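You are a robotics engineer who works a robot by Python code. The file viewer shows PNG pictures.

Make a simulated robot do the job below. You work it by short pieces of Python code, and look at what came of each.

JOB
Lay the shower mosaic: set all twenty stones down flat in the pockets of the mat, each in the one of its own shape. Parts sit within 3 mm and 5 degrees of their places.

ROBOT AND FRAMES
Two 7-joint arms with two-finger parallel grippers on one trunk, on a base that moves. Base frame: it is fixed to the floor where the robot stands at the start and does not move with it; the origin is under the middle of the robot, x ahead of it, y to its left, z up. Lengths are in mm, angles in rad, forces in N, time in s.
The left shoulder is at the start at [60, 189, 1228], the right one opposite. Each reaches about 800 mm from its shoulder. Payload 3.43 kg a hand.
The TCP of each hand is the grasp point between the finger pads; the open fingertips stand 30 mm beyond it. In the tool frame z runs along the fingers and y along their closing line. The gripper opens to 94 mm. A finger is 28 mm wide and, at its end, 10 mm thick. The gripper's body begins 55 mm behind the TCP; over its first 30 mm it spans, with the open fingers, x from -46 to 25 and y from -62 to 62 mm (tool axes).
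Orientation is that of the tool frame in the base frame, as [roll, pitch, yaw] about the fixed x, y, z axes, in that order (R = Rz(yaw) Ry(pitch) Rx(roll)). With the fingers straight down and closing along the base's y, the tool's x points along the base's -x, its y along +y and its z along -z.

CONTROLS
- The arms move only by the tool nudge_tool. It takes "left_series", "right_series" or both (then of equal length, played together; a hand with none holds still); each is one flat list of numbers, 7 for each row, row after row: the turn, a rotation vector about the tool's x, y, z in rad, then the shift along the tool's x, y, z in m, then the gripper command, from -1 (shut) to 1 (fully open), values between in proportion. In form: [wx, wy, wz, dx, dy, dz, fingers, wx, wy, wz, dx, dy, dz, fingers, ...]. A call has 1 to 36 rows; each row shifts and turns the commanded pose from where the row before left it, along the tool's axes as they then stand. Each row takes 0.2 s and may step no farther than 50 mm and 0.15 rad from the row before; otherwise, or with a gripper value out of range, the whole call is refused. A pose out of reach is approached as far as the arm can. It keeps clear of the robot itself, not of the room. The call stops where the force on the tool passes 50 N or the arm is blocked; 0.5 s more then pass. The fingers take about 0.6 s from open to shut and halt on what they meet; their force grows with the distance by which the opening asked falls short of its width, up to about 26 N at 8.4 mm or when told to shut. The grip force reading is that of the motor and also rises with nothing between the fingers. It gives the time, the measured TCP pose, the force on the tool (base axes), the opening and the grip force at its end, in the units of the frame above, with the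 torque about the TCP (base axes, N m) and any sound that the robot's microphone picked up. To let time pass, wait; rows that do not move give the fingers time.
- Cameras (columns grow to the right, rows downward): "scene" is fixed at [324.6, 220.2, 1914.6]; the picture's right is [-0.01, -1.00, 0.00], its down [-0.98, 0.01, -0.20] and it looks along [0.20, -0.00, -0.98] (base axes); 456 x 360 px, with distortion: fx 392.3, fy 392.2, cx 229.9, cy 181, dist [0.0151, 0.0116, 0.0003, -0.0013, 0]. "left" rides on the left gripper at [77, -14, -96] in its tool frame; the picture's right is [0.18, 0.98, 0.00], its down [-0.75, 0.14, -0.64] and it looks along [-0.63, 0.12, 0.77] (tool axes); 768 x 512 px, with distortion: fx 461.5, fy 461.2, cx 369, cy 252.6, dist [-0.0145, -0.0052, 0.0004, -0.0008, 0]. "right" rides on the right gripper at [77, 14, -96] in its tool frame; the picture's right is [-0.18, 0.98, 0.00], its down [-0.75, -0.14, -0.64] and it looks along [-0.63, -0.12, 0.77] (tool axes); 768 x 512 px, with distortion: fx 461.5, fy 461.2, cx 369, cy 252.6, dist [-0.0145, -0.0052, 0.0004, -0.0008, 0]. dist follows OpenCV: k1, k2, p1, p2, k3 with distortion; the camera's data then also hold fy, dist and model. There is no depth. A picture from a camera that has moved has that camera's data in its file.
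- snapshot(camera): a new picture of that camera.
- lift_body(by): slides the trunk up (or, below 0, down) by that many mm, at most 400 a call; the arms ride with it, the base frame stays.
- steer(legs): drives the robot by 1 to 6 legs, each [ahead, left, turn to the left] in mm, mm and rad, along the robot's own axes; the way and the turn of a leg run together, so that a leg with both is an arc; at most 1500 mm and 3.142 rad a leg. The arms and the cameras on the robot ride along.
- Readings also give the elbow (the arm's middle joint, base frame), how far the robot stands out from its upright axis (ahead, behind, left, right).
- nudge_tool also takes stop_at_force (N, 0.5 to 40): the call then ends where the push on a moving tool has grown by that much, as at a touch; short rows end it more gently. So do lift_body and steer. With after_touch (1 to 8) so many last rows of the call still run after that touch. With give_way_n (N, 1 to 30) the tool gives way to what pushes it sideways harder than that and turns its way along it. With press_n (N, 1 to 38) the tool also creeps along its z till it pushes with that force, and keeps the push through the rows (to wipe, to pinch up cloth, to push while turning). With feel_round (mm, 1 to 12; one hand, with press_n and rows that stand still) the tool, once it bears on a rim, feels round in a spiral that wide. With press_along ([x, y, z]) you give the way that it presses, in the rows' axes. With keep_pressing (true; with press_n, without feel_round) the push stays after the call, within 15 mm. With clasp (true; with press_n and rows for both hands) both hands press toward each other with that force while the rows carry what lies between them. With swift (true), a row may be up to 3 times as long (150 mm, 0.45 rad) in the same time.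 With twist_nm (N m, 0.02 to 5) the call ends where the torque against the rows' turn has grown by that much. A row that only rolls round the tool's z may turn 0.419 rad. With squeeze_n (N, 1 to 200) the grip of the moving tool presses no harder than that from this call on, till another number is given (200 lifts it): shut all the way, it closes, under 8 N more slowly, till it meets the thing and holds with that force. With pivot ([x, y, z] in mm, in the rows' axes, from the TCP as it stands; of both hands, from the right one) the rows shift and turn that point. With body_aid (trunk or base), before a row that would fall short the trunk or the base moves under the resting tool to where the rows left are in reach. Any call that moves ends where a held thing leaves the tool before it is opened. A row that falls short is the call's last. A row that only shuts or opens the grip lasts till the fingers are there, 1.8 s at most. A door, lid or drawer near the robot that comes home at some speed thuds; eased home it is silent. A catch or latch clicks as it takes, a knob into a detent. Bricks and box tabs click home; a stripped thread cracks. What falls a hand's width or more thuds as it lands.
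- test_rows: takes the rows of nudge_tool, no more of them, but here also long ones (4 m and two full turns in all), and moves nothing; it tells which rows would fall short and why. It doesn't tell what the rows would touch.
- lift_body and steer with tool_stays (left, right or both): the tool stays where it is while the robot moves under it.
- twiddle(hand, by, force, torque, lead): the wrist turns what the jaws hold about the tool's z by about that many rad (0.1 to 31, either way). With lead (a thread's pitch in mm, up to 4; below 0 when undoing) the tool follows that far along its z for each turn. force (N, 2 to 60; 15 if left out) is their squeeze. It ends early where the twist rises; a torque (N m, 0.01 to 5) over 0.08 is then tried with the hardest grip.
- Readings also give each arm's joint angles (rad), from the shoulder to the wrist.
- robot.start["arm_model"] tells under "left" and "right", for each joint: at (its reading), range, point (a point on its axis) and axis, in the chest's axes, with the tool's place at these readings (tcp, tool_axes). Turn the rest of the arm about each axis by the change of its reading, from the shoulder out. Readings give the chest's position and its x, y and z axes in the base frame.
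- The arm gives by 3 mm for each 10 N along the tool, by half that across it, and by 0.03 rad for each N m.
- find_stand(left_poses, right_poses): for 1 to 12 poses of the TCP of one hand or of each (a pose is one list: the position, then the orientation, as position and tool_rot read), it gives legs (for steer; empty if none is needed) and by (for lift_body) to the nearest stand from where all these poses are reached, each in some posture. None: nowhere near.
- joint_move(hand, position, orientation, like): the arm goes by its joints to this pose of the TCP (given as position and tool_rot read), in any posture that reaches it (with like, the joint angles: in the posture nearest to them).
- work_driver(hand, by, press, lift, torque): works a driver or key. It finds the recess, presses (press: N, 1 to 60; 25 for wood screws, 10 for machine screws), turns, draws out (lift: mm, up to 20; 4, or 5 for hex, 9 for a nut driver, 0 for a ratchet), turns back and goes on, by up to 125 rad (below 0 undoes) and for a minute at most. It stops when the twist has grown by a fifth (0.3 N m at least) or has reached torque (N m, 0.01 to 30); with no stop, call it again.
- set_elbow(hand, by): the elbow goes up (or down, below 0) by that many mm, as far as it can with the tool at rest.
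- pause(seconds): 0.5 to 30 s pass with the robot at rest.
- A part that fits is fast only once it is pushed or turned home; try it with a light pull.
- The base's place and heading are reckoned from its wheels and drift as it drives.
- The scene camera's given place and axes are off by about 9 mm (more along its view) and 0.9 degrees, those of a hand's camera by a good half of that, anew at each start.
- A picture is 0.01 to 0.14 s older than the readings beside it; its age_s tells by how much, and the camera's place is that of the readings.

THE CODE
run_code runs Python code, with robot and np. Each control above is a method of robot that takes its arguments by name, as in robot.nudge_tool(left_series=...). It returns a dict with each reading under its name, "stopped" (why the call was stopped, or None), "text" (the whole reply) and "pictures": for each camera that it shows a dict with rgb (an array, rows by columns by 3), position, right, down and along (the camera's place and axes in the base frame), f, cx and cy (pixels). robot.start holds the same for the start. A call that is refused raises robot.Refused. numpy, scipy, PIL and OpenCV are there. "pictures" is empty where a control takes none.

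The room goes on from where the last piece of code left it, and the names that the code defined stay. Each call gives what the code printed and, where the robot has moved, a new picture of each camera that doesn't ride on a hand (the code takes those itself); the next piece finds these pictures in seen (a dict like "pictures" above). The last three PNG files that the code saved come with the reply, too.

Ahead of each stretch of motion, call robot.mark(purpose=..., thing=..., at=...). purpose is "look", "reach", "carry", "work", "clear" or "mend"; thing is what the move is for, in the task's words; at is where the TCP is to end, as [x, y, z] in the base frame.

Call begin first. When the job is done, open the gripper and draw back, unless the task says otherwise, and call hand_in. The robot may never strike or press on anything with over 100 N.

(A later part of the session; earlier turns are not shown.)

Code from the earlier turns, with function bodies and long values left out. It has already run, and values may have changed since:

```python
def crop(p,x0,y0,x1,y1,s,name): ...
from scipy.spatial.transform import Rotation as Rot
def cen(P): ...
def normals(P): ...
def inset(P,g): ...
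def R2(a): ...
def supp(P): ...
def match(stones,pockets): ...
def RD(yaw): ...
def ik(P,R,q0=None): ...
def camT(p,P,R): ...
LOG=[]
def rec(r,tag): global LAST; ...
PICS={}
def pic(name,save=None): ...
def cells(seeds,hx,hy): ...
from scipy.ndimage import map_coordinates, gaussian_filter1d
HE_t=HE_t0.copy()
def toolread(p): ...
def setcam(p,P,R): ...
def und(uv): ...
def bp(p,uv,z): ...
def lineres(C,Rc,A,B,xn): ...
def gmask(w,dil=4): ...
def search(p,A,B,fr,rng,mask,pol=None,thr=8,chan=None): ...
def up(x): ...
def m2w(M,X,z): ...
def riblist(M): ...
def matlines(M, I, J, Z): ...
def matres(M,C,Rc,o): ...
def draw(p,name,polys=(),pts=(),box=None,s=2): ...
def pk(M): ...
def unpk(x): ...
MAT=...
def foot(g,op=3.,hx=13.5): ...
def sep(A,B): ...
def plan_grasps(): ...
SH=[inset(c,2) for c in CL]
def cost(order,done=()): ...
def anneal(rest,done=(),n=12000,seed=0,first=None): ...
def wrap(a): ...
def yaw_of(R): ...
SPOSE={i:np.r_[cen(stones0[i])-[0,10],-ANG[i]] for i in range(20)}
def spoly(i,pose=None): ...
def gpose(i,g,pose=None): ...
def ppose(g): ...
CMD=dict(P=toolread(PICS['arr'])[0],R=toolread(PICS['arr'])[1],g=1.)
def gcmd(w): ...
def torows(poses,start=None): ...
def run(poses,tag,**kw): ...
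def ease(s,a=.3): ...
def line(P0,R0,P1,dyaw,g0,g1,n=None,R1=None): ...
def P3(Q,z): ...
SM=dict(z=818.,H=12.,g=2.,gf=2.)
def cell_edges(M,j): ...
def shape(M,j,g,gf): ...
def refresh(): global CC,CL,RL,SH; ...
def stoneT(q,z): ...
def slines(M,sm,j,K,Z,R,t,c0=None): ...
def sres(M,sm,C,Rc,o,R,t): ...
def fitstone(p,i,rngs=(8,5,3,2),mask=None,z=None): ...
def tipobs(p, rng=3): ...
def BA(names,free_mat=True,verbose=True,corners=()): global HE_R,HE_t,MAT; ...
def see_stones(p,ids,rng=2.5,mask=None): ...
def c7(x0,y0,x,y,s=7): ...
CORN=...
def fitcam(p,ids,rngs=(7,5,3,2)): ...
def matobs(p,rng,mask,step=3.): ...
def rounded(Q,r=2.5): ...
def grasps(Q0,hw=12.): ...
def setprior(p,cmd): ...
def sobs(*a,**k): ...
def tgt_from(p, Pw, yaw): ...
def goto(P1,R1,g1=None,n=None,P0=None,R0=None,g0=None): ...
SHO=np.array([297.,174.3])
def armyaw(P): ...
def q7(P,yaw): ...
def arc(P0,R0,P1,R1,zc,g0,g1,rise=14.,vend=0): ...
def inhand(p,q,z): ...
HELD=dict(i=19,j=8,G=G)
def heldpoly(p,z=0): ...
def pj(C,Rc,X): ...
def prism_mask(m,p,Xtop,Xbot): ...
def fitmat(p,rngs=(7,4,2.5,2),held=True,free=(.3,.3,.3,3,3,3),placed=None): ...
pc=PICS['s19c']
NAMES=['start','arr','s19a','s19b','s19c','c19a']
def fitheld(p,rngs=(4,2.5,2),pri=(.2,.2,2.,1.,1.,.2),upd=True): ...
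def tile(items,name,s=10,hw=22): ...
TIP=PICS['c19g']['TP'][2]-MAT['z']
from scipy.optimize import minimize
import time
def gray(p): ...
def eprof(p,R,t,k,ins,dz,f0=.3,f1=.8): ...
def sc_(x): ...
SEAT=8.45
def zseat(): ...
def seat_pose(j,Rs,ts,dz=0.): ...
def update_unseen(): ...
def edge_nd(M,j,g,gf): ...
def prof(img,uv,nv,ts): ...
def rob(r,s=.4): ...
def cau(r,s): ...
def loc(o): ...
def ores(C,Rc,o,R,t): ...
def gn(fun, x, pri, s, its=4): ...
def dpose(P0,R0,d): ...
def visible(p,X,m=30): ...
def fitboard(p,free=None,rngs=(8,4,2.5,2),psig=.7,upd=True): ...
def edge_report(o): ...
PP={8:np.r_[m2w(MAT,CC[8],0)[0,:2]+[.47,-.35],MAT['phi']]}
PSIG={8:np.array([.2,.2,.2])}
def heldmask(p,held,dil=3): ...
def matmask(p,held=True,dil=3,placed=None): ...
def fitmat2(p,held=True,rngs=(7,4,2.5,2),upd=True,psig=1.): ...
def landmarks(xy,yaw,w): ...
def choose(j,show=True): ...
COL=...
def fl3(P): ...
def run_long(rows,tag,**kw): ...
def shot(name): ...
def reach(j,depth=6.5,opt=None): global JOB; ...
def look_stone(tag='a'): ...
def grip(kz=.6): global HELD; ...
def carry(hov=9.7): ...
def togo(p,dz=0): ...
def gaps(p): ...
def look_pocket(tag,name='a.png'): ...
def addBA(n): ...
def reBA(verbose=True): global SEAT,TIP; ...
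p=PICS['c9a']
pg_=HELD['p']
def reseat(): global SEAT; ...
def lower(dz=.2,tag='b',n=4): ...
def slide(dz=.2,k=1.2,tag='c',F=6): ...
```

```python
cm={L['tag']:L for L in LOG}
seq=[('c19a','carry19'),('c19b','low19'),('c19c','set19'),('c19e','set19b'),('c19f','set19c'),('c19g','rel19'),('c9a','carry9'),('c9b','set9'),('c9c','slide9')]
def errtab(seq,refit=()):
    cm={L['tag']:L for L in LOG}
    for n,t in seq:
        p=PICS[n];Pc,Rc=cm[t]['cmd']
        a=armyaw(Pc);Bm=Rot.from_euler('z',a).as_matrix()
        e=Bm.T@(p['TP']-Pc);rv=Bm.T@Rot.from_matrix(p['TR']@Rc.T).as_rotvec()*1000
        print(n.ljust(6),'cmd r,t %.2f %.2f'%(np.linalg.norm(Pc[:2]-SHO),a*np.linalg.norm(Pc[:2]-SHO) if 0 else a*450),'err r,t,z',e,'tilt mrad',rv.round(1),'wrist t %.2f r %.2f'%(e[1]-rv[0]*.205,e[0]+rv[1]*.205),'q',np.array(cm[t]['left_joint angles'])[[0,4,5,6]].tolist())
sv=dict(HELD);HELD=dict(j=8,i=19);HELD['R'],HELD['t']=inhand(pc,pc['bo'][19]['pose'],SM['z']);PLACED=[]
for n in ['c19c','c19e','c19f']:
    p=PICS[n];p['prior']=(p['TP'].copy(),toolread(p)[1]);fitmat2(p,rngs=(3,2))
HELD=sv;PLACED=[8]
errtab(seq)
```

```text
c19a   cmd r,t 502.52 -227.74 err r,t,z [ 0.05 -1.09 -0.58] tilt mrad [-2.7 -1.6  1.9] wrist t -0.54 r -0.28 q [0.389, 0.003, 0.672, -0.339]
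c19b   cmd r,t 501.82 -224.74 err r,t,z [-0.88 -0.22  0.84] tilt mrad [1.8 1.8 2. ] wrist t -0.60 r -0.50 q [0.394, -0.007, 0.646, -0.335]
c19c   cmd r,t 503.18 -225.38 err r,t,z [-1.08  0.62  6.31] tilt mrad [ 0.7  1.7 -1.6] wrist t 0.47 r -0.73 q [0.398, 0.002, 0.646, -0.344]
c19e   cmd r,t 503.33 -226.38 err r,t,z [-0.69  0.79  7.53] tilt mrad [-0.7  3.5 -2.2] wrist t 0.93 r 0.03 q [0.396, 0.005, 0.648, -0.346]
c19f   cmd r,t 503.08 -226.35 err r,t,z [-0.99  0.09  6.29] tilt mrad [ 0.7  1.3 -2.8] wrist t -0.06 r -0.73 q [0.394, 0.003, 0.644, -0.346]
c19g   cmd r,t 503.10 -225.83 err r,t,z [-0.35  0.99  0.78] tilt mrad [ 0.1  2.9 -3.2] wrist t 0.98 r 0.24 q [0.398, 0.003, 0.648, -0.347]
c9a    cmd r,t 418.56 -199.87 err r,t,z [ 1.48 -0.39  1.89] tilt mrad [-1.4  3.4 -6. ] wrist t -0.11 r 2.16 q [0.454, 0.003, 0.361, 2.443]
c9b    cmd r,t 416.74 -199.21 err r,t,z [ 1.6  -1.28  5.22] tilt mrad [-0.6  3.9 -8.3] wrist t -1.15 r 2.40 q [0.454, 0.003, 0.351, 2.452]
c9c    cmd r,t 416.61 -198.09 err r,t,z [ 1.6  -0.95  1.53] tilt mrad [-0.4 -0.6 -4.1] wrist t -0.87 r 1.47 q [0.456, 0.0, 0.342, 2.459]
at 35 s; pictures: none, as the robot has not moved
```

```python
def track(p0,R0,t0,p1,j,guess,dof=4):
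    n,d,J=edge_nd(MAT,j,SM['g'],SM['gf']);Q=SH[j];offs=np.arange(-1.6,1.61,.1);m0=gmask(p0['w'],5);m1=gmask(p1['w'],5);E=[]
    for k in range(len(n)):
        on=np.abs(Q@n[k]-d[k])<1e-6
        if on.sum()<2: continue
        a,b=Q[on][:2]-CC[j];L=np.linalg.norm(b-a)
        if L<12: continue
        X=a+(b-a)*(np.arange(4,L-4,1.)/L)[:,None]
        u=pj(p0['C'],p0['Rc'],P3(X,0)@R0.T+t0).round().astype(int);v=pj(p1['C'],p1['Rc'],P3(X,0)@R0.T+t0+guess).round().astype(int)
        ok=(m0[u[:,1],u[:,0]]==0)&(m1[v[:,1],v[:,0]]==0)
        if ok.sum()>=5: E.append((k,P3((X[ok][None]+n[k]*(offs[:,None,None]-.5)).reshape(-1,2),.5)))
    def pr(p,R,t,XX):
        uv=pj(p['C'],p['Rc'],XX@R.T+t);g=np.gradient(map_coordinates(gray(p),[uv[:,1],uv[:,0]],order=1).reshape(len(offs),-1).mean(1));return g/np.linalg.norm(g)
    ref=[pr(p0,R0,t0,XX) for k,XX in E]
    def cor(x): R=Rot.from_euler('z',x[3]/30).as_matrix()@R0;return np.array([pr(p1,R,t0+x[:3],XX)@a for (k,XX),a in zip(E,ref)])
    x0=np.r_[guess,0];best=None
    for dz in (0,1.5):
        y=x0+[0,0,dz,0];b=minimize(lambda x:-cor(x).sum()+.01*np.sum((x-x0)**2),y,method='Nelder-Mead',options=dict(initial_simplex=y+np.r_[np.zeros((1,4)),np.eye(4)*.3],maxfev=140))
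        if best is None or b.fun<best.fun: best=b
    return best.x,dict(zip([k for k,_ in E],cor(best.x).round(2).tolist()))
def release(op=6.5):
    i,j=HELD['i'],HELD['j'];p0=JOB['p'];R0=p0['TR']@HELD['R'];t0=p0['TR']@HELD['t']+p0['TP']
    robot.mark(purpose='clear',thing=f'{COL[i]} stone in its pocket',at=fl3(CMD['P']))
    g=gcmd(LAST['left_gripper_width']+op)
    run([(CMD['P'],CMD['R'],g)]*(2 if t0[2]-zseat()>2 else 1),f'rel{i}')
    PP[j]=np.r_[t0[:2],np.arctan2(R0[1,0],R0[0,0])];PSIG[j]=np.array([.5,.5,.5]);PLACED.append(j)
    p=shot(f'r{i}');print('  ',fitmat2(p,held=False,rngs=(5,3,2)),'tool-cmd',p['TP']-CMD['P'])
    x,c=track(p0,R0,t0,p,j,np.array([0,0,zseat()-t0[2]]))
    print('   stone moved',x,'corr',c,'top over seat %.2f'%(t0[2]+x[2]-zseat()),'off centre',t0[:2]+x[:2]-m2w(MAT,CC[j],0)[0,:2],PP[j][:2]-m2w(MAT,CC[j],0)[0,:2],'turn %.1f'%np.degrees(wrap(PP[j][2]-MAT['phi'])))
    draw(p,'c.png',[],box=(200,50,560,320),s=3)
    return p
release();
```

```text
rel9 t 35.7 stop None P [675.3, -4.5, 850.6] rot [3.14, 0.0, -1.125] F [0.1, 0.4, -0.3] w 58.8 gf 0.0
    ["left joints allow a turn about the tool's z of: [5.411, -0.524]"]
   mat n=503 med=0.20 sd=[0.06 0.06 0.08] stones={12: (33, 0.3)} tool-cmd [ 1.49 -1.86  0.51]
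   stone moved [-0.28  0.06 -0.4   0.34] corr {0: 0.9900000095367432, 2: 1.0, 3: 1.0, 5: 0.9900000095367432} top over seat 0.53 off centre [0.02 0.47] [0.08 0.91] turn 0.3
at 36 s; pictures: scene, c.png
```

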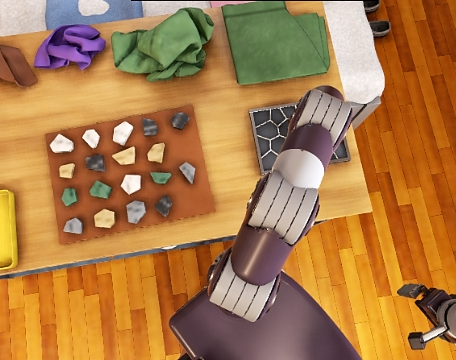

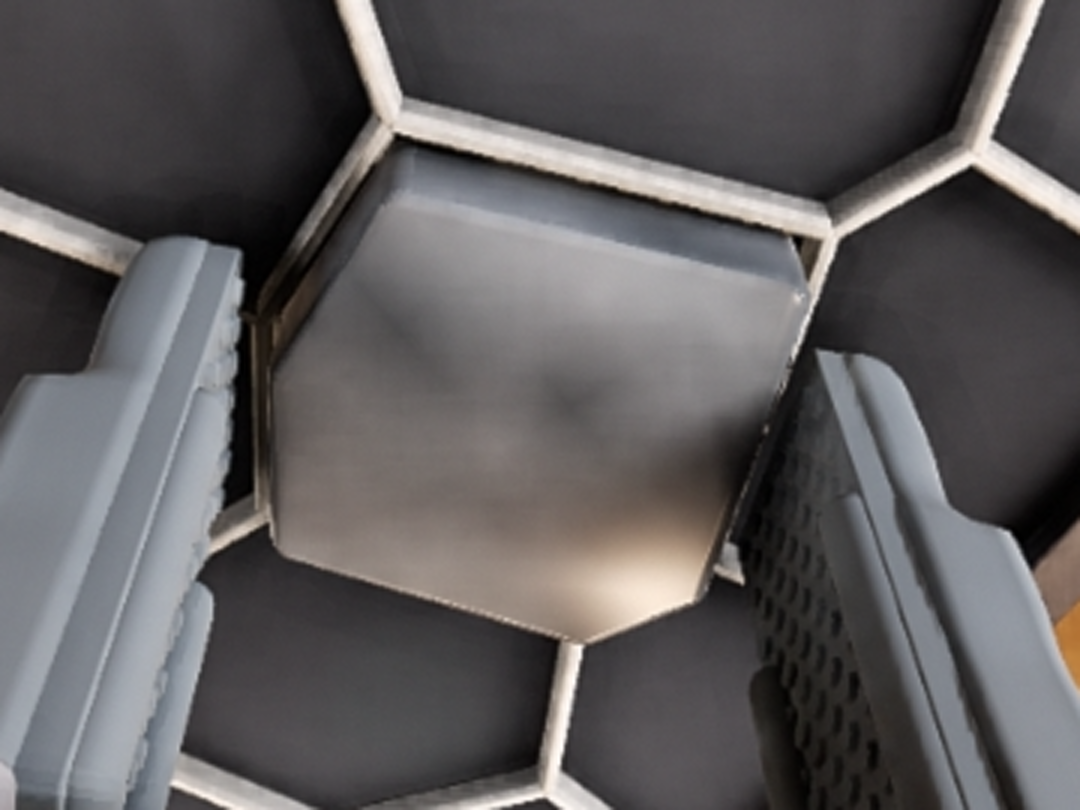

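```python
SEAT=8.1;PP[12][:2]=m2w(MAT,CC[12],0)[0,:2]+[.04,.6];PSIG[12]=np.array([.25,.25,.25])
OFF=np.array([.3,-.3,1.2])
reach(19);
```

```text
P19 S14 c=2.81 k=0 s=0.0 score=9.4 w=35.2 blk=False clr=13 q7=0.21,-2.27 turn=1.37,3.62 lm=63
reach14 t 39.7 stop None P [589.3, 311.9, 843.8] rot [-3.14, -0.003, -2.497] F [0.3, -0.6, -0.8] w 49.5 gf 0.0
    ["left joints allow a turn about the tool's z of: [5.934, -5.585]"]
  tool-cmd [ 0.8  -0.17  0.09] sd [0.2  0.29 0.28] stone moved [-0.01  0.1   0.02] edges {'0': (-0.0, 38), '1f': (0.4, 28), '2': (-0.3, 17), '3': (0.5, 14)}
  grasp err (tool) [0.49 0.7  0.09] yaw 0.1 {12: (57, 0.1), 13: (29, 0.1), 14: (97, 0.3), 18: (46, 0.2)}
at 40 s; pictures: scene, a.png
```

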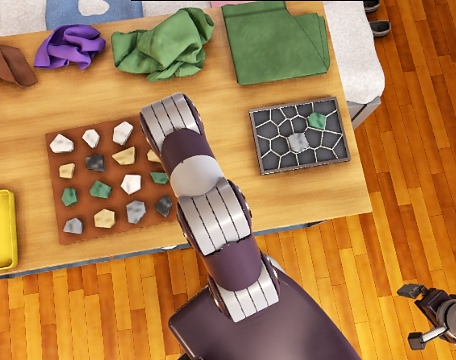

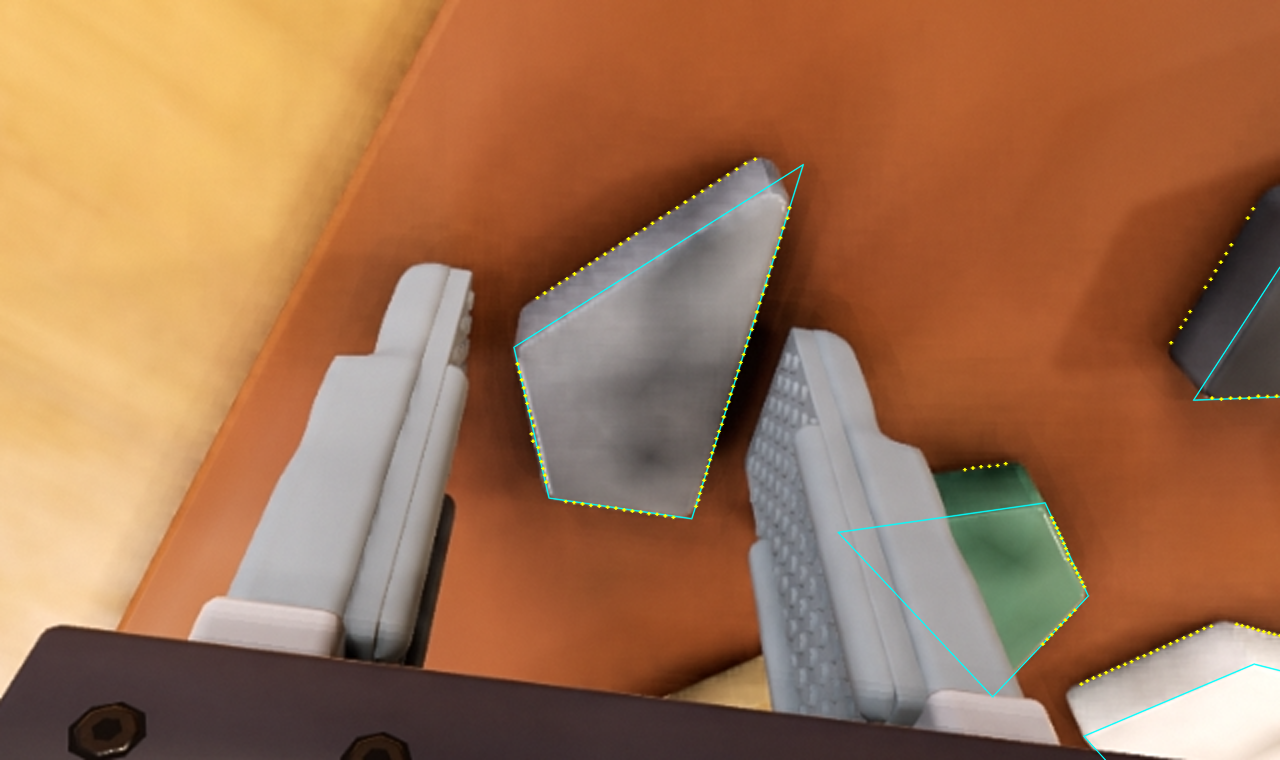

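```python
def grip(kz=.6):
    global HELD
    i=JOB['i'];p=JOB['p'];e=JOB['e']*[1,1,kz];P1=CMD['P']+e;R1=RD(yaw_of(CMD['R'])+JOB['ey'])
    rows=[(P1,R1,CMD['g'])] if (np.linalg.norm(e[:2])>1.2 or abs(e[2])>.45 or abs(JOB['ey'])>.026) else []
    if not rows: P1,R1=CMD['P'],CMD['R']
    run(rows+[(P1,R1,-1.)],f'grip{i}',squeeze_n=12)
    p=shot(f's{i}g');d,sd=fitboard(p,free=i,rngs=(6,3,2,2));o=p['bo'][i]
    HELD=dict(i=i,j=JOB['j']);HELD['R'],HELD['t']=inhand(p,SPOSE[i],SM['z']);HELD['p']=p
    print('  tool-cmd',p['TP']-CMD['P'],'sd',sd,'stone moved',o['d'],'edges',edge_report(o))
    h=fitheld(p,pri=(.2,.2,.2,1,1,.2),upd=False);dep=TIP-HELD['t'][2]
    print('  depth %.2f'%dep,'w expected %.1f'%JOB['g']['w'],'in hand',HELD['t'],'free fit',h)
    draw(p,'b.png',[(P3(spoly(k),SM['z']),(0,255,255)) for k in p['bo']],[(v['uv'],(255,255,0)) for v in p['bo'].values()],box=(190,40,560,340),s=2)
    return abs(LAST['left_gripper_width']-JOB['g']['w'])<2.2 and np.median(np.abs(o['r']))<.6 and 3.5<dep<8.2 and np.abs(o['d']).max()<2.5
if grip(): carry()
```

```text
grip14 t 41.0 stop None P [589.0, 311.7, 843.7] rot [-3.14, -0.001, -2.497] F [-0.1, -0.7, 0.4] w 34.8 gf 10.5
    ["left joints allow a turn about the tool's z of: [5.934, -5.585]"]
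  tool-cmd [ 0.51 -0.15 -0.23] sd [0.22 0.37 0.32] stone moved [-0.45 -0.17  0.15] edges {'0': (0.1, 12), '1f': (0.5, 28), '2': (-0.2, 10), '3': (0.2, 14)}
  depth 6.74 w expected 35.2 in hand [ 0.99  3.98 26.09] free fit (93, 149, 0.16, array([ 0.32, -0.05, -0.4 , -0.13, -0.19, -0.05]))
Traceback (most recent call last):
  File "code45", line 15, in <module>
    if grip(): carry()
               ~~~~~^^
  File "code38", line 7, in carry
    run_long(arc(CMD['P'],CMD['R'],Pt-OFF,RD(yaw_of(Rt)),ZC,-1.,-1.,rise=16,vend=2),f'carry{i}')
    ~~~~~~~~^^^^^^^^^^^^^^^^^^^^^^^^^^^^^^^^^^^^^^^^^^^^^^^^^^^^^^^^^^^^^^^^^^^^^^^^^^^^^^^^^^^^
  File "code36", line 29, in run_long
    assert len(rows)<=36,len(rows)
           ^^^^^^^^^^^^^
AssertionError: 37
at 41 s; pictures: scene, b.png
```

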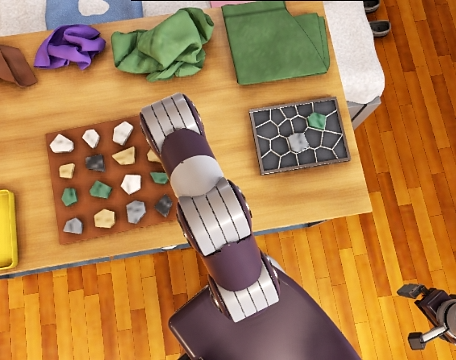

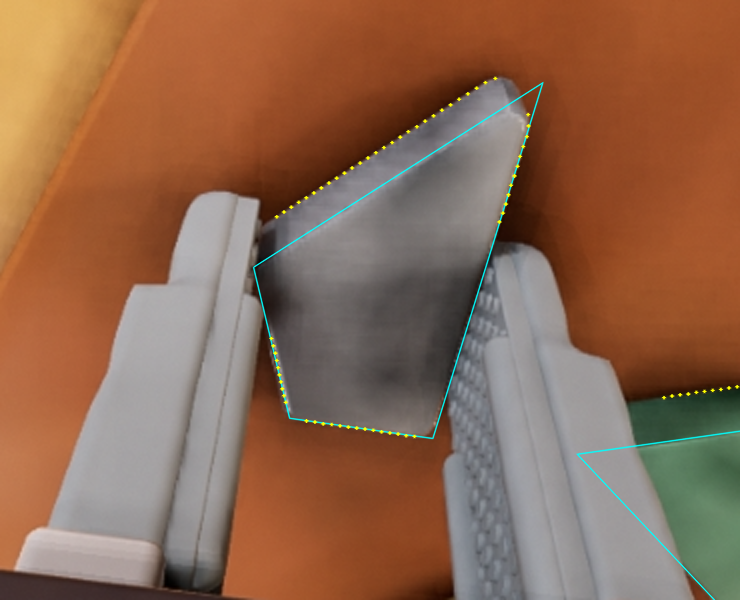

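```python
def arc(P0,R0,P1,R1,zc,g0,g1,rise=14.,vend=0):
    y0=yaw_of(R0);y1=yaw_of(R1)
    dy=q7(P1,y1)-q7(P0,y0)+wrap(armyaw(P1)-armyaw(P0))
    E0=Rot.from_matrix(RD(y0).T@R0).as_rotvec();E1=Rot.from_matrix(RD(y1).T@R1).as_rotvec()
    nh=int(np.ceil(max(np.linalg.norm((P1-P0)[:2])/44,abs(dy)/.147,3)+3));a=3/nh;out=[]
    for z in [P0[2]+rise*.3,P0[2]+rise]: out.append((np.r_[P0[:2],z],R0,g0))
    zs=P0[2]+rise
    for k in range(1,nh+vend+1):
        s=float(ease(k/nh,a));up=1-(1-min(1,k/3))**2;dn=float(ease(1-(nh+vend-k)/5,.4))
        z=zs+(zc-zs)*up+(P1[2]-zc)*dn
        out.append((np.r_[P0[:2]+(P1-P0)[:2]*s,z],RD(y0+dy*s)@Rot.from_rotvec(E0*(1-s)+E1*s).as_matrix(),g0+(g1-g0)*s))
    return out
carry();
```

```text
carry14 t 47.7 stop None P [650.6, -125.6, 859.0] rot [-3.137, -0.001, 0.16] F [0.0, 0.2, -0.2] w 34.8 gf 10.0
    ["left joints allow a turn about the tool's z of: [0.698, -5.236]"]
   mat n=296 med=0.22 sd=[0.09 0.07 0.16] stones={12: (9, 0.9)} tool-cmd [ 0.39  0.31 -0.36]
   held check (93, 149, 0.08, array([ 0.37, -0.35, -0.45,  0.24, -0.4 ,  1.27]))
   to go [-0.07 -0.64 -8.13] yaw 0.11 gaps [1.78 0.31 0.31 1.35] tips over ribs 9.50
at 48 s; pictures: scene, a.png
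```

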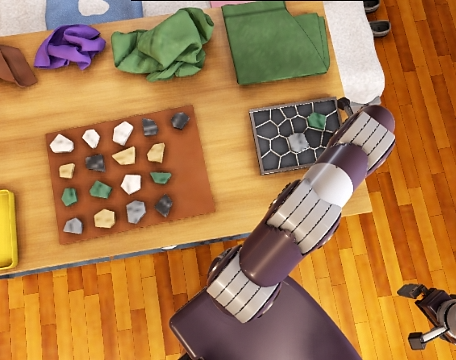

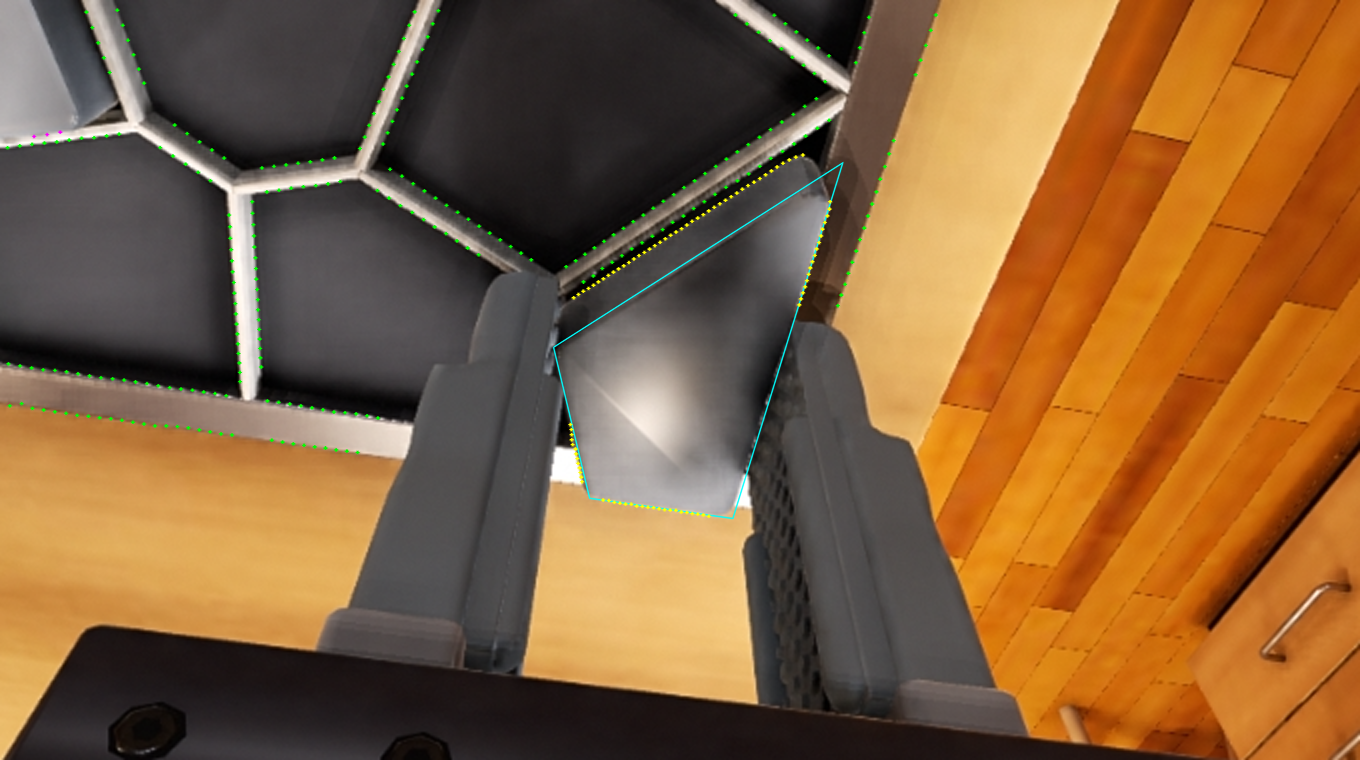

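```python
SEAT=8.35
def upd_held(p):
    h=fitheld(p,rngs=(3,2,2),pri=(.8,.8,1.2,1.,1.,.5),upd=False)
    if h[2]<.35 and h[0]>.35*h[1] and np.abs(h[3][:3]).max()<1.2:
        d=h[3];HELD['R']=Rot.from_rotvec(d[3:]/100).as_matrix()@HELD['R'];HELD['t']=HELD['t']+d[:3]
    else: print('   (held fit not used)')
    print('   held',h,'to go',togo(p)[0],'yaw %.2f'%np.degrees(togo(p)[1]))
upd_held(JOB['p'])
r=lower()
```

```text
held (93, 149, 0.11, array([ 0.33, -0.36, -0.47,  0.09, -0.1 ,  1.1 ])) to go [-0.38 -1.07 -8.36] yaw 0.74
set14 t 49.0 stop None P [651.8, -126.1, 850.4] rot [3.141, 0.0, 0.171] F [0.2, 0.3, -0.2] w 34.8 gf 10.0
    ["left joints allow a turn about the tool's z of: [0.698, -5.236]"]
   mat n=265 med=0.23 sd=[0.09 0.07 0.18] stones={} tool-cmd [0.96 0.51 0.65]
   held check (95, 149, 0.14, array([ 1.38, -0.25, -1.  ,  0.43, -1.14,  0.31]))
   to go [-0.55 -0.1  -1.22] yaw -0.01 gaps [1.19 0.54 1.08 1.73] tips over ribs 2.36
at 49 s; pictures: scene, b.png
```

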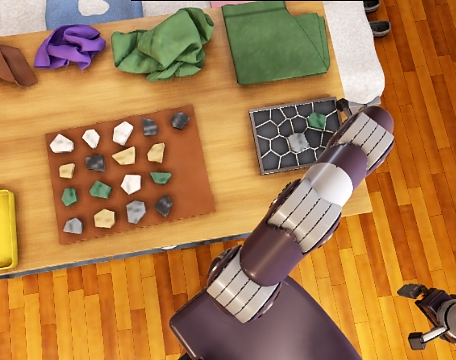

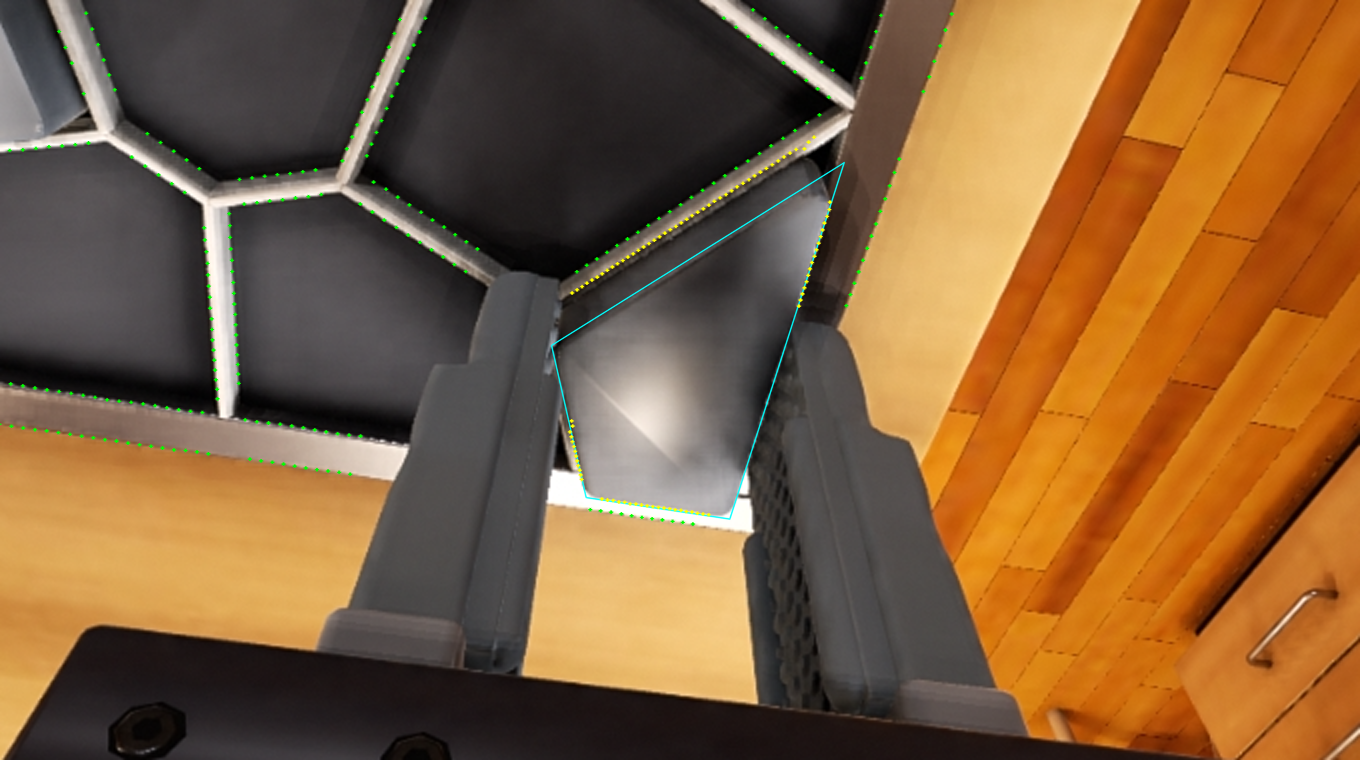

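```python
def release(op=6.5):
    i,j=HELD['i'],HELD['j'];p0=JOB['p'];R0=p0['TR']@HELD['R'];t0=p0['TR']@HELD['t']+p0['TP']
    robot.mark(purpose='clear',thing=f'{COL[i]} stone in its pocket',at=fl3(CMD['P']))
    g=gcmd(LAST['left_gripper_width']+op)
    run([(CMD['P'],CMD['R'],g)]*(2 if t0[2]-zseat()>2.5 else 1),f'rel{i}')
    PP[j]=np.r_[t0[:2],np.arctan2(R0[1,0],R0[0,0])];PSIG[j]=np.array([.5,.5,.5]);PLACED.append(j);th0=PP[j][2]
    p=shot(f'r{i}');print('  ',fitmat2(p,held=False,rngs=(5,3,2)),'tool-cmd',p['TP']-CMD['P'])
    x,c=track(p0,R0,t0,p,j,np.array([0,0,zseat()-t0[2]]));dz=t0[2]+x[2]-zseat();c0=m2w(MAT,CC[j],0)[0,:2]
    print('   stone moved',x,'corr',{k:round(v,2) for k,v in c.items()},'top over seat %.2f'%dz,'off centre',t0[:2]+x[:2]-c0,PP[j][:2]-c0,'turn %.1f'%np.degrees(wrap(th0+x[3]/30-MAT['phi'])))
    ok=abs(dz)<1. and np.median(list(c.values()))>.85
    if ok: PP[j]=(PP[j]+np.r_[t0[:2]+x[:2],th0+x[3]/30])/2;PSIG[j]=np.array([.25,.25,.25])
    draw(p,'c.png',[],box=(200,50,560,320),s=3)
    return ok
if release(): reach(9)
```

```text
rel14 t 49.7 stop None P [651.7, -126.0, 850.0] rot [-3.141, 0.002, 0.171] F [-0.1, 0.2, -0.1] w 41.0 gf 0.1
    ["left joints allow a turn about the tool's z of: [0.698, -5.236]"]
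   mat n=272 med=0.24 sd=[0.08 0.06 0.17] stones={19: (38, 0.3)} tool-cmd [0.85 0.48 0.12]
   stone moved [-0.1  -0.19 -0.89 -0.17] corr {0: 1.0, 1: 0.98, 2: 0.98, 3: 1.0} top over seat 0.34 off centre [ 0.45 -0.08] [ 0.43 -0.24] turn -0.3
  P9 S7 c=2.67 k=3 s=0.0 score=9.3 w=63.1 blk=False clr=9 q7=-0.72,-1.22 turn=3.03,1.86 lm=63
  P9 S7 c=4.32 k=3 s=0.0 score=9.3 w=63.1 blk=False clr=9 q7=2.42,1.92 turn=6.17,1.86 lm=74
  P9 S7 c=6.53 k=1 s=0.0 score=8.3 w=63.4 blk=True clr=20 q7=0.08,-0.43 turn=3.80,1.86 lm=57
reach7 t 55.8 stop None P [630.1, 502.0, 843.3] rot [-3.139, 0.003, -3.08] F [-0.5, 0.5, -0.3] w 76.5 gf 0.1
    ["left joints allow a turn about the tool's z of: [2.269, -3.665]"]
  tool-cmd [ 0.7   0.98 -1.23] sd [0.29 0.25 0.22] stone moved [ 0.94 -0.38 -1.01] edges {'0': (0.0, 43), '1f': (0.4, 20), '2f': (-0.2, 23), '3': (0.2, 30)}
  grasp err (tool) [-0.38 -1.4  -1.23] yaw -1.9 {0: (59, 0.2), 2: (66, 0.1), 6: (71, 0.2), 7: (116, 0.2), 8: (65, 0.3)}
at 56 s; pictures: scene, c.png, a.png
```

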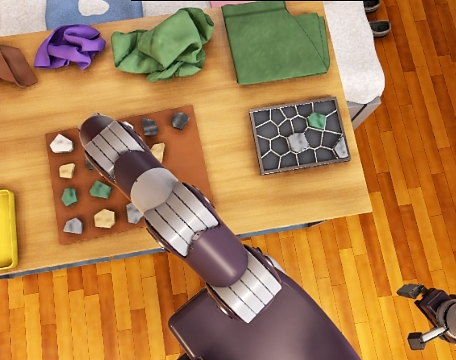

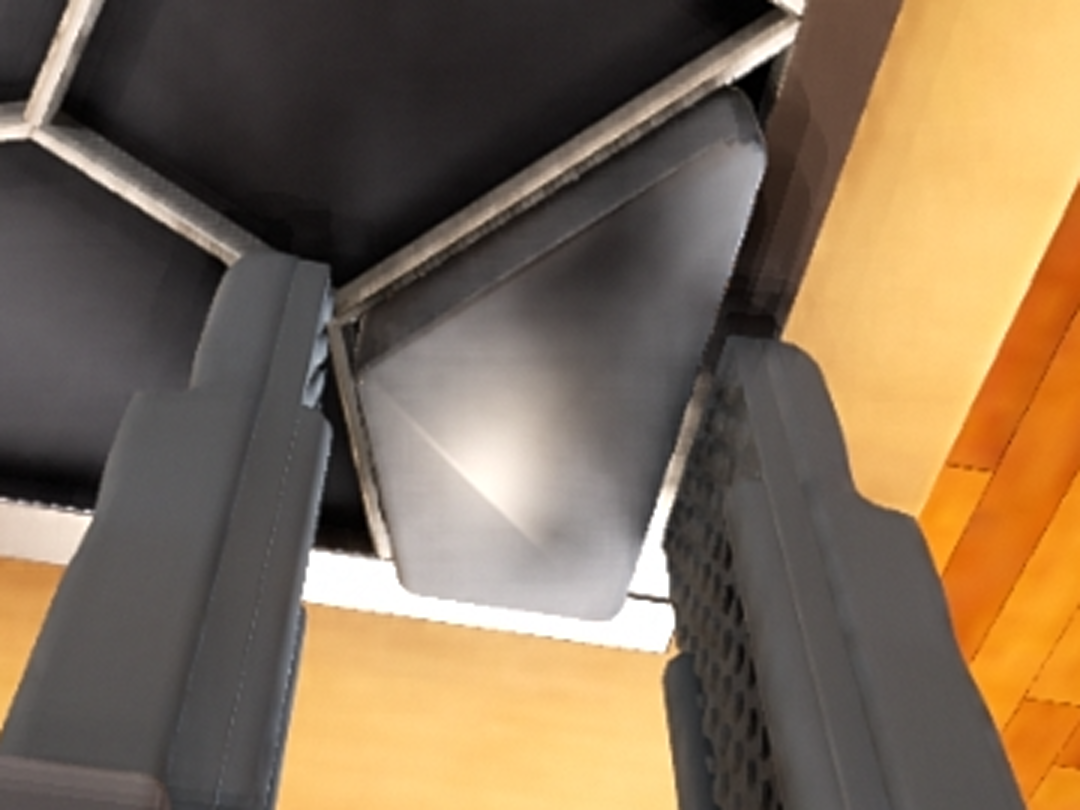

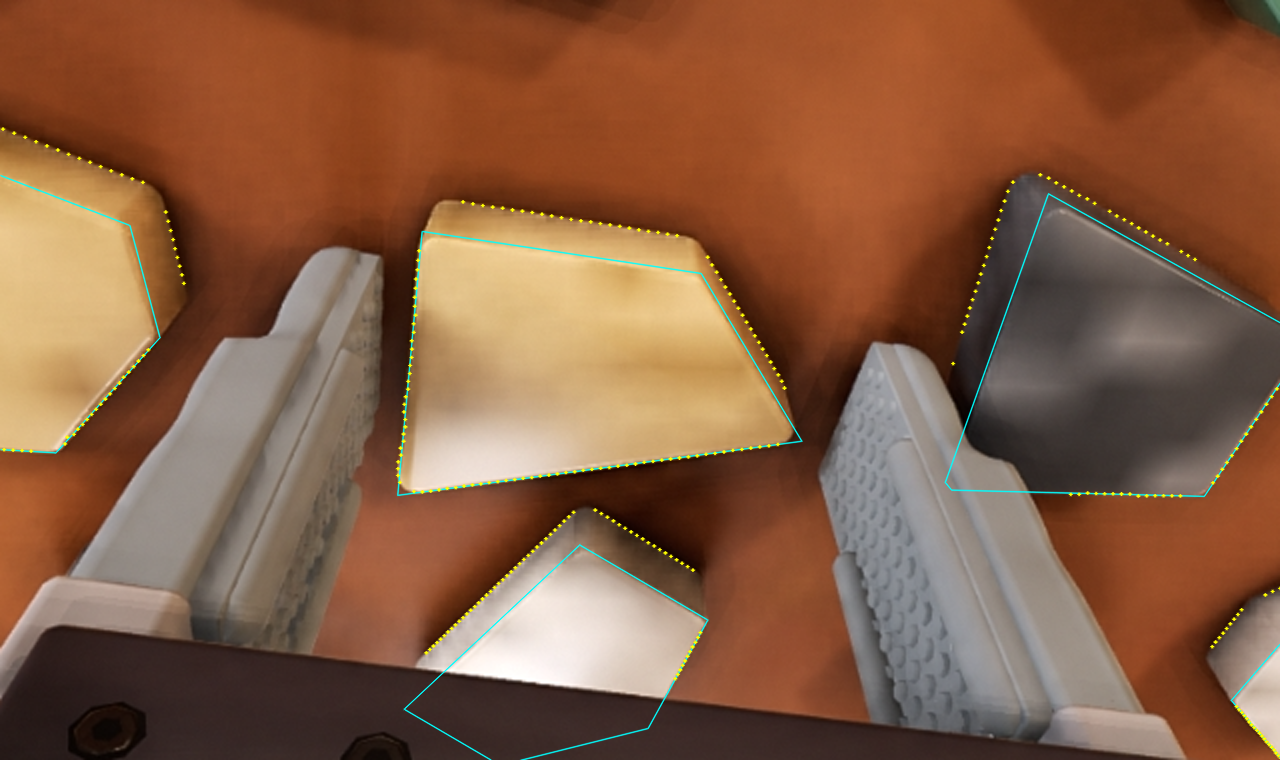

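```python
OFF=np.array([.3,0,.5])
if grip():
    carry();upd_held(JOB['p'])
```

```text
grip7 t 57.3 stop None P [628.5, 500.6, 845.0] rot [-3.139, -0.003, -3.115] F [0.3, -0.5, 0.5] w 62.7 gf 10.1
    ["left joints allow a turn about the tool's z of: [2.269, -3.665]"]
  tool-cmd [ 0.17  1.36 -1.19] sd [0.2  0.18 0.18] stone moved [-0.29  1.05 -0.05] edges {'0': (-0.1, 41), '1f': (0.1, 20), '2f': (-0.3, 23)}
  depth 6.93 w expected 63.1 in hand [ 0.01 -5.97 25.9 ] free fit (126, 174, 0.08, array([-0.24,  0.19,  0.41, -0.11,  0.08, -0.06]))
carry7 t 62.0 stop None P [739.4, -115.0, 860.5] rot [-3.139, 0.006, 1.345] F [-0.3, -0.1, -1.6] w 62.7 gf 9.7
    ["left joints allow a turn about the tool's z of: [1.745, -4.189]"]
   mat n=237 med=0.30 sd=[0.08 0.09 0.18] stones={8: (41, 0.6), 19: (15, 1.0)} tool-cmd [0.16 0.05 0.79]
   held check (125, 174, 0.07, array([ 0.1 ,  0.05, -0.13, -0.34,  0.01, -0.32]))
   to go [ 0.14  0.12 -9.98] yaw 0.01 gaps [1.03 1.14 1.13 0.8 ] tips over ribs 11.39
   held (125, 174, 0.08, array([ 0.09,  0.1 , -0.11, -0.1 ,  0.01, -0.16])) to go [  0.03   0.05 -10.09] yaw -0.08
at 62 s; pictures: scene, b.png, a.png
```

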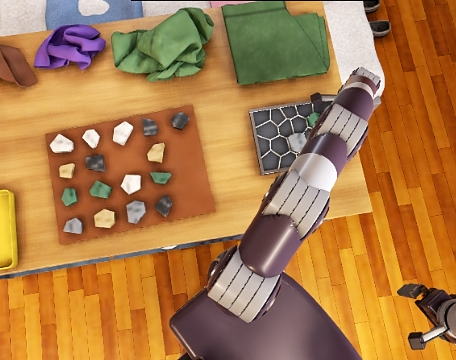

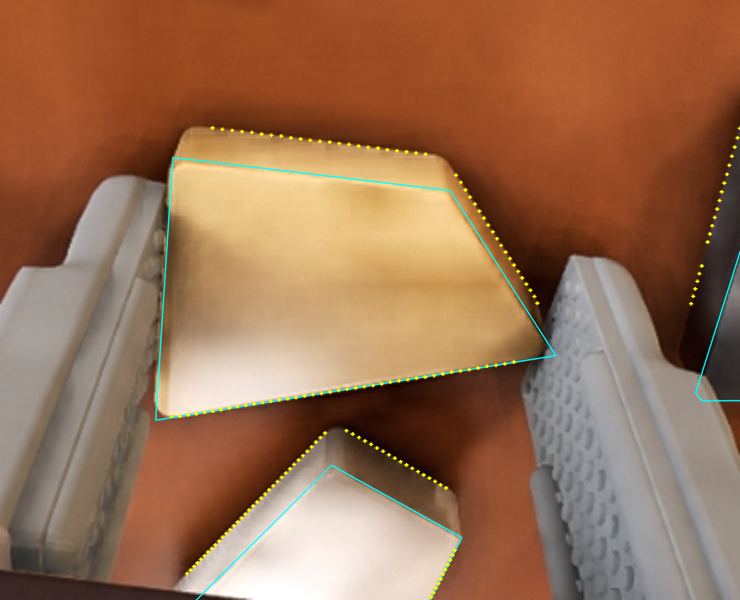

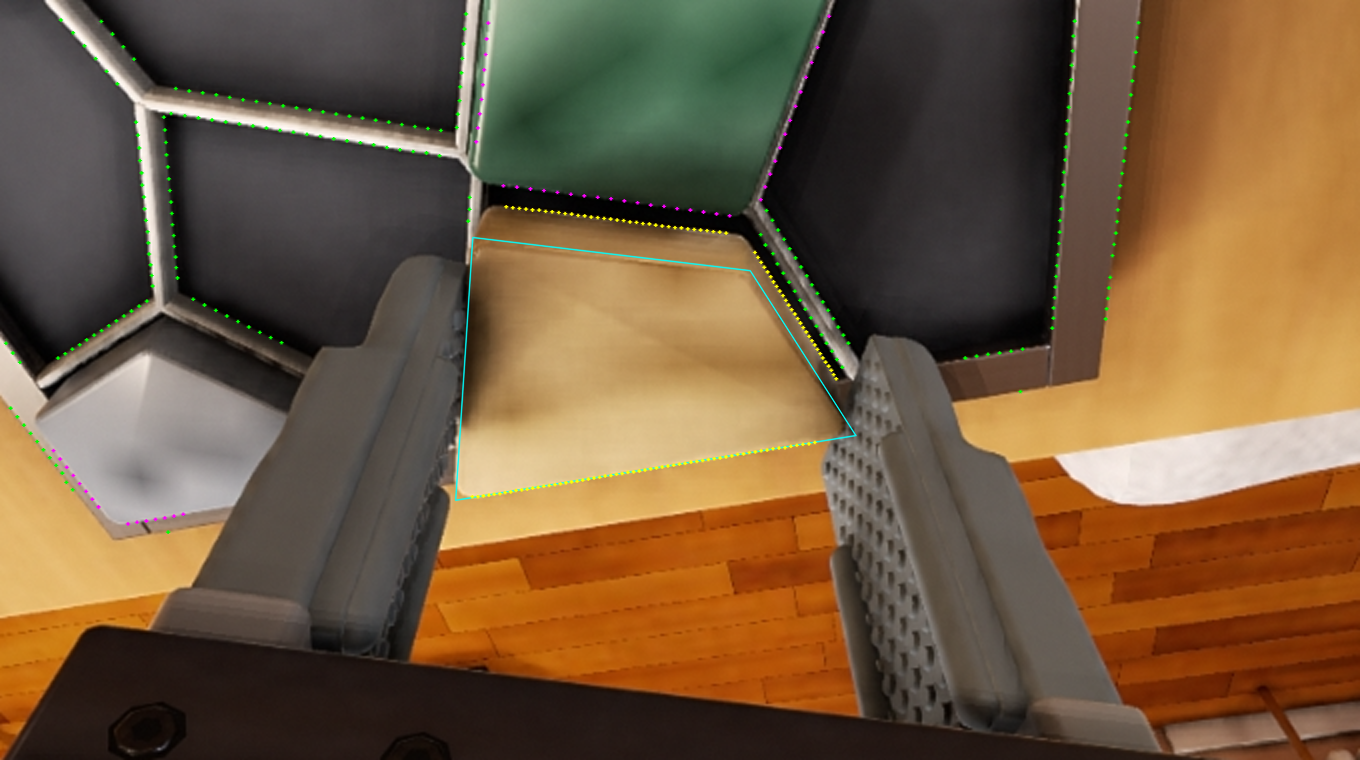

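```python
def finger_room(op=3.3):
    Pt,Rt=seat_pose(HELD['j'],HELD['R'],HELD['t']);w=LAST['left_gripper_width'];out={}
    for s in(-1,1):
        F=(np.array([[x,s*(w/2+y),TIP] for x,y in[(-14,0),(14,0),(14,10+op),(-14,10+op)]])@Rt.T+Pt)[:,:2]
        for k in PLACED:
            d=sep(F,rounded((SH[k]-CC[k])@R2(PP[k][2]).T+PP[k][:2]))
            if d<4: out[s,k]=round(float(d),1)
    return out
def place():
    fr=finger_room();print('   finger room',fr)
    assert all(v>.3 for v in fr.values())
    r=lower(dz=-.2)
    if r['stopped'] and togo(JOB['p'])[0][2]<-2: print('STOPPED HIGH');return False
    if togo(JOB['p'])[0][2]<-2: print('HIGH');return False
    return release()
ok=place();print(ok)
```

```text
finger room {}
set7 t 63.6 stop stopped in row 4 (left hand): the force on the tool changed by as much as was asked; the commanded pose now lies on the row's line, as far along as the tool got P [740.5, -113.4, 851.2] rot [-3.141, 0.006, 1.345] F [-0.7, -1.2, 0.7] w 62.7 gf 10.0
    ["left joints allow a turn about the tool's z of: [1.745, -4.189]", "stopped in row 4 (left hand): the force on the tool changed by as much as was asked; the commanded pose now lies on the row's line, as far along as the tool got"]
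   mat n=239 med=0.23 sd=[0.1  0.1  0.17] stones={8: (26, 1.0), 19: (17, 1.2)} tool-cmd [0.8  0.57 1.27]
   held check (91, 174, 0.1, array([-0.27, -0.57,  0.  , -0.47,  0.36, -0.45]))
   to go [-0.65 -0.49 -0.29] yaw -0.03 gaps [1.46 0.12 0.41 1.46] tips over ribs 1.59
rel7 t 64.1 stop None P [739.5, -112.8, 850.3] rot [-3.139, 0.006, 1.345] F [0.7, 0.0, 0.4] w 68.9 gf 0.2
    ["left joints allow a turn about the tool's z of: [1.745, -4.189]"]
   mat n=237 med=0.28 sd=[0.1  0.1  0.16] stones={8: (45, 0.4), 19: (12, 1.3), 9: (54, 0.2)} tool-cmd [1.11 1.59 0.44]
   stone moved [-0.01 -0.19 -0.27  0.  ] corr {0: 1.0, 1: 1.0, 2: 1.0} top over seat 0.02 off centre [0.64 0.3 ] [0.24 0.14] turn 0.0
True
at 64 s; pictures: scene, b.png, c.png
```

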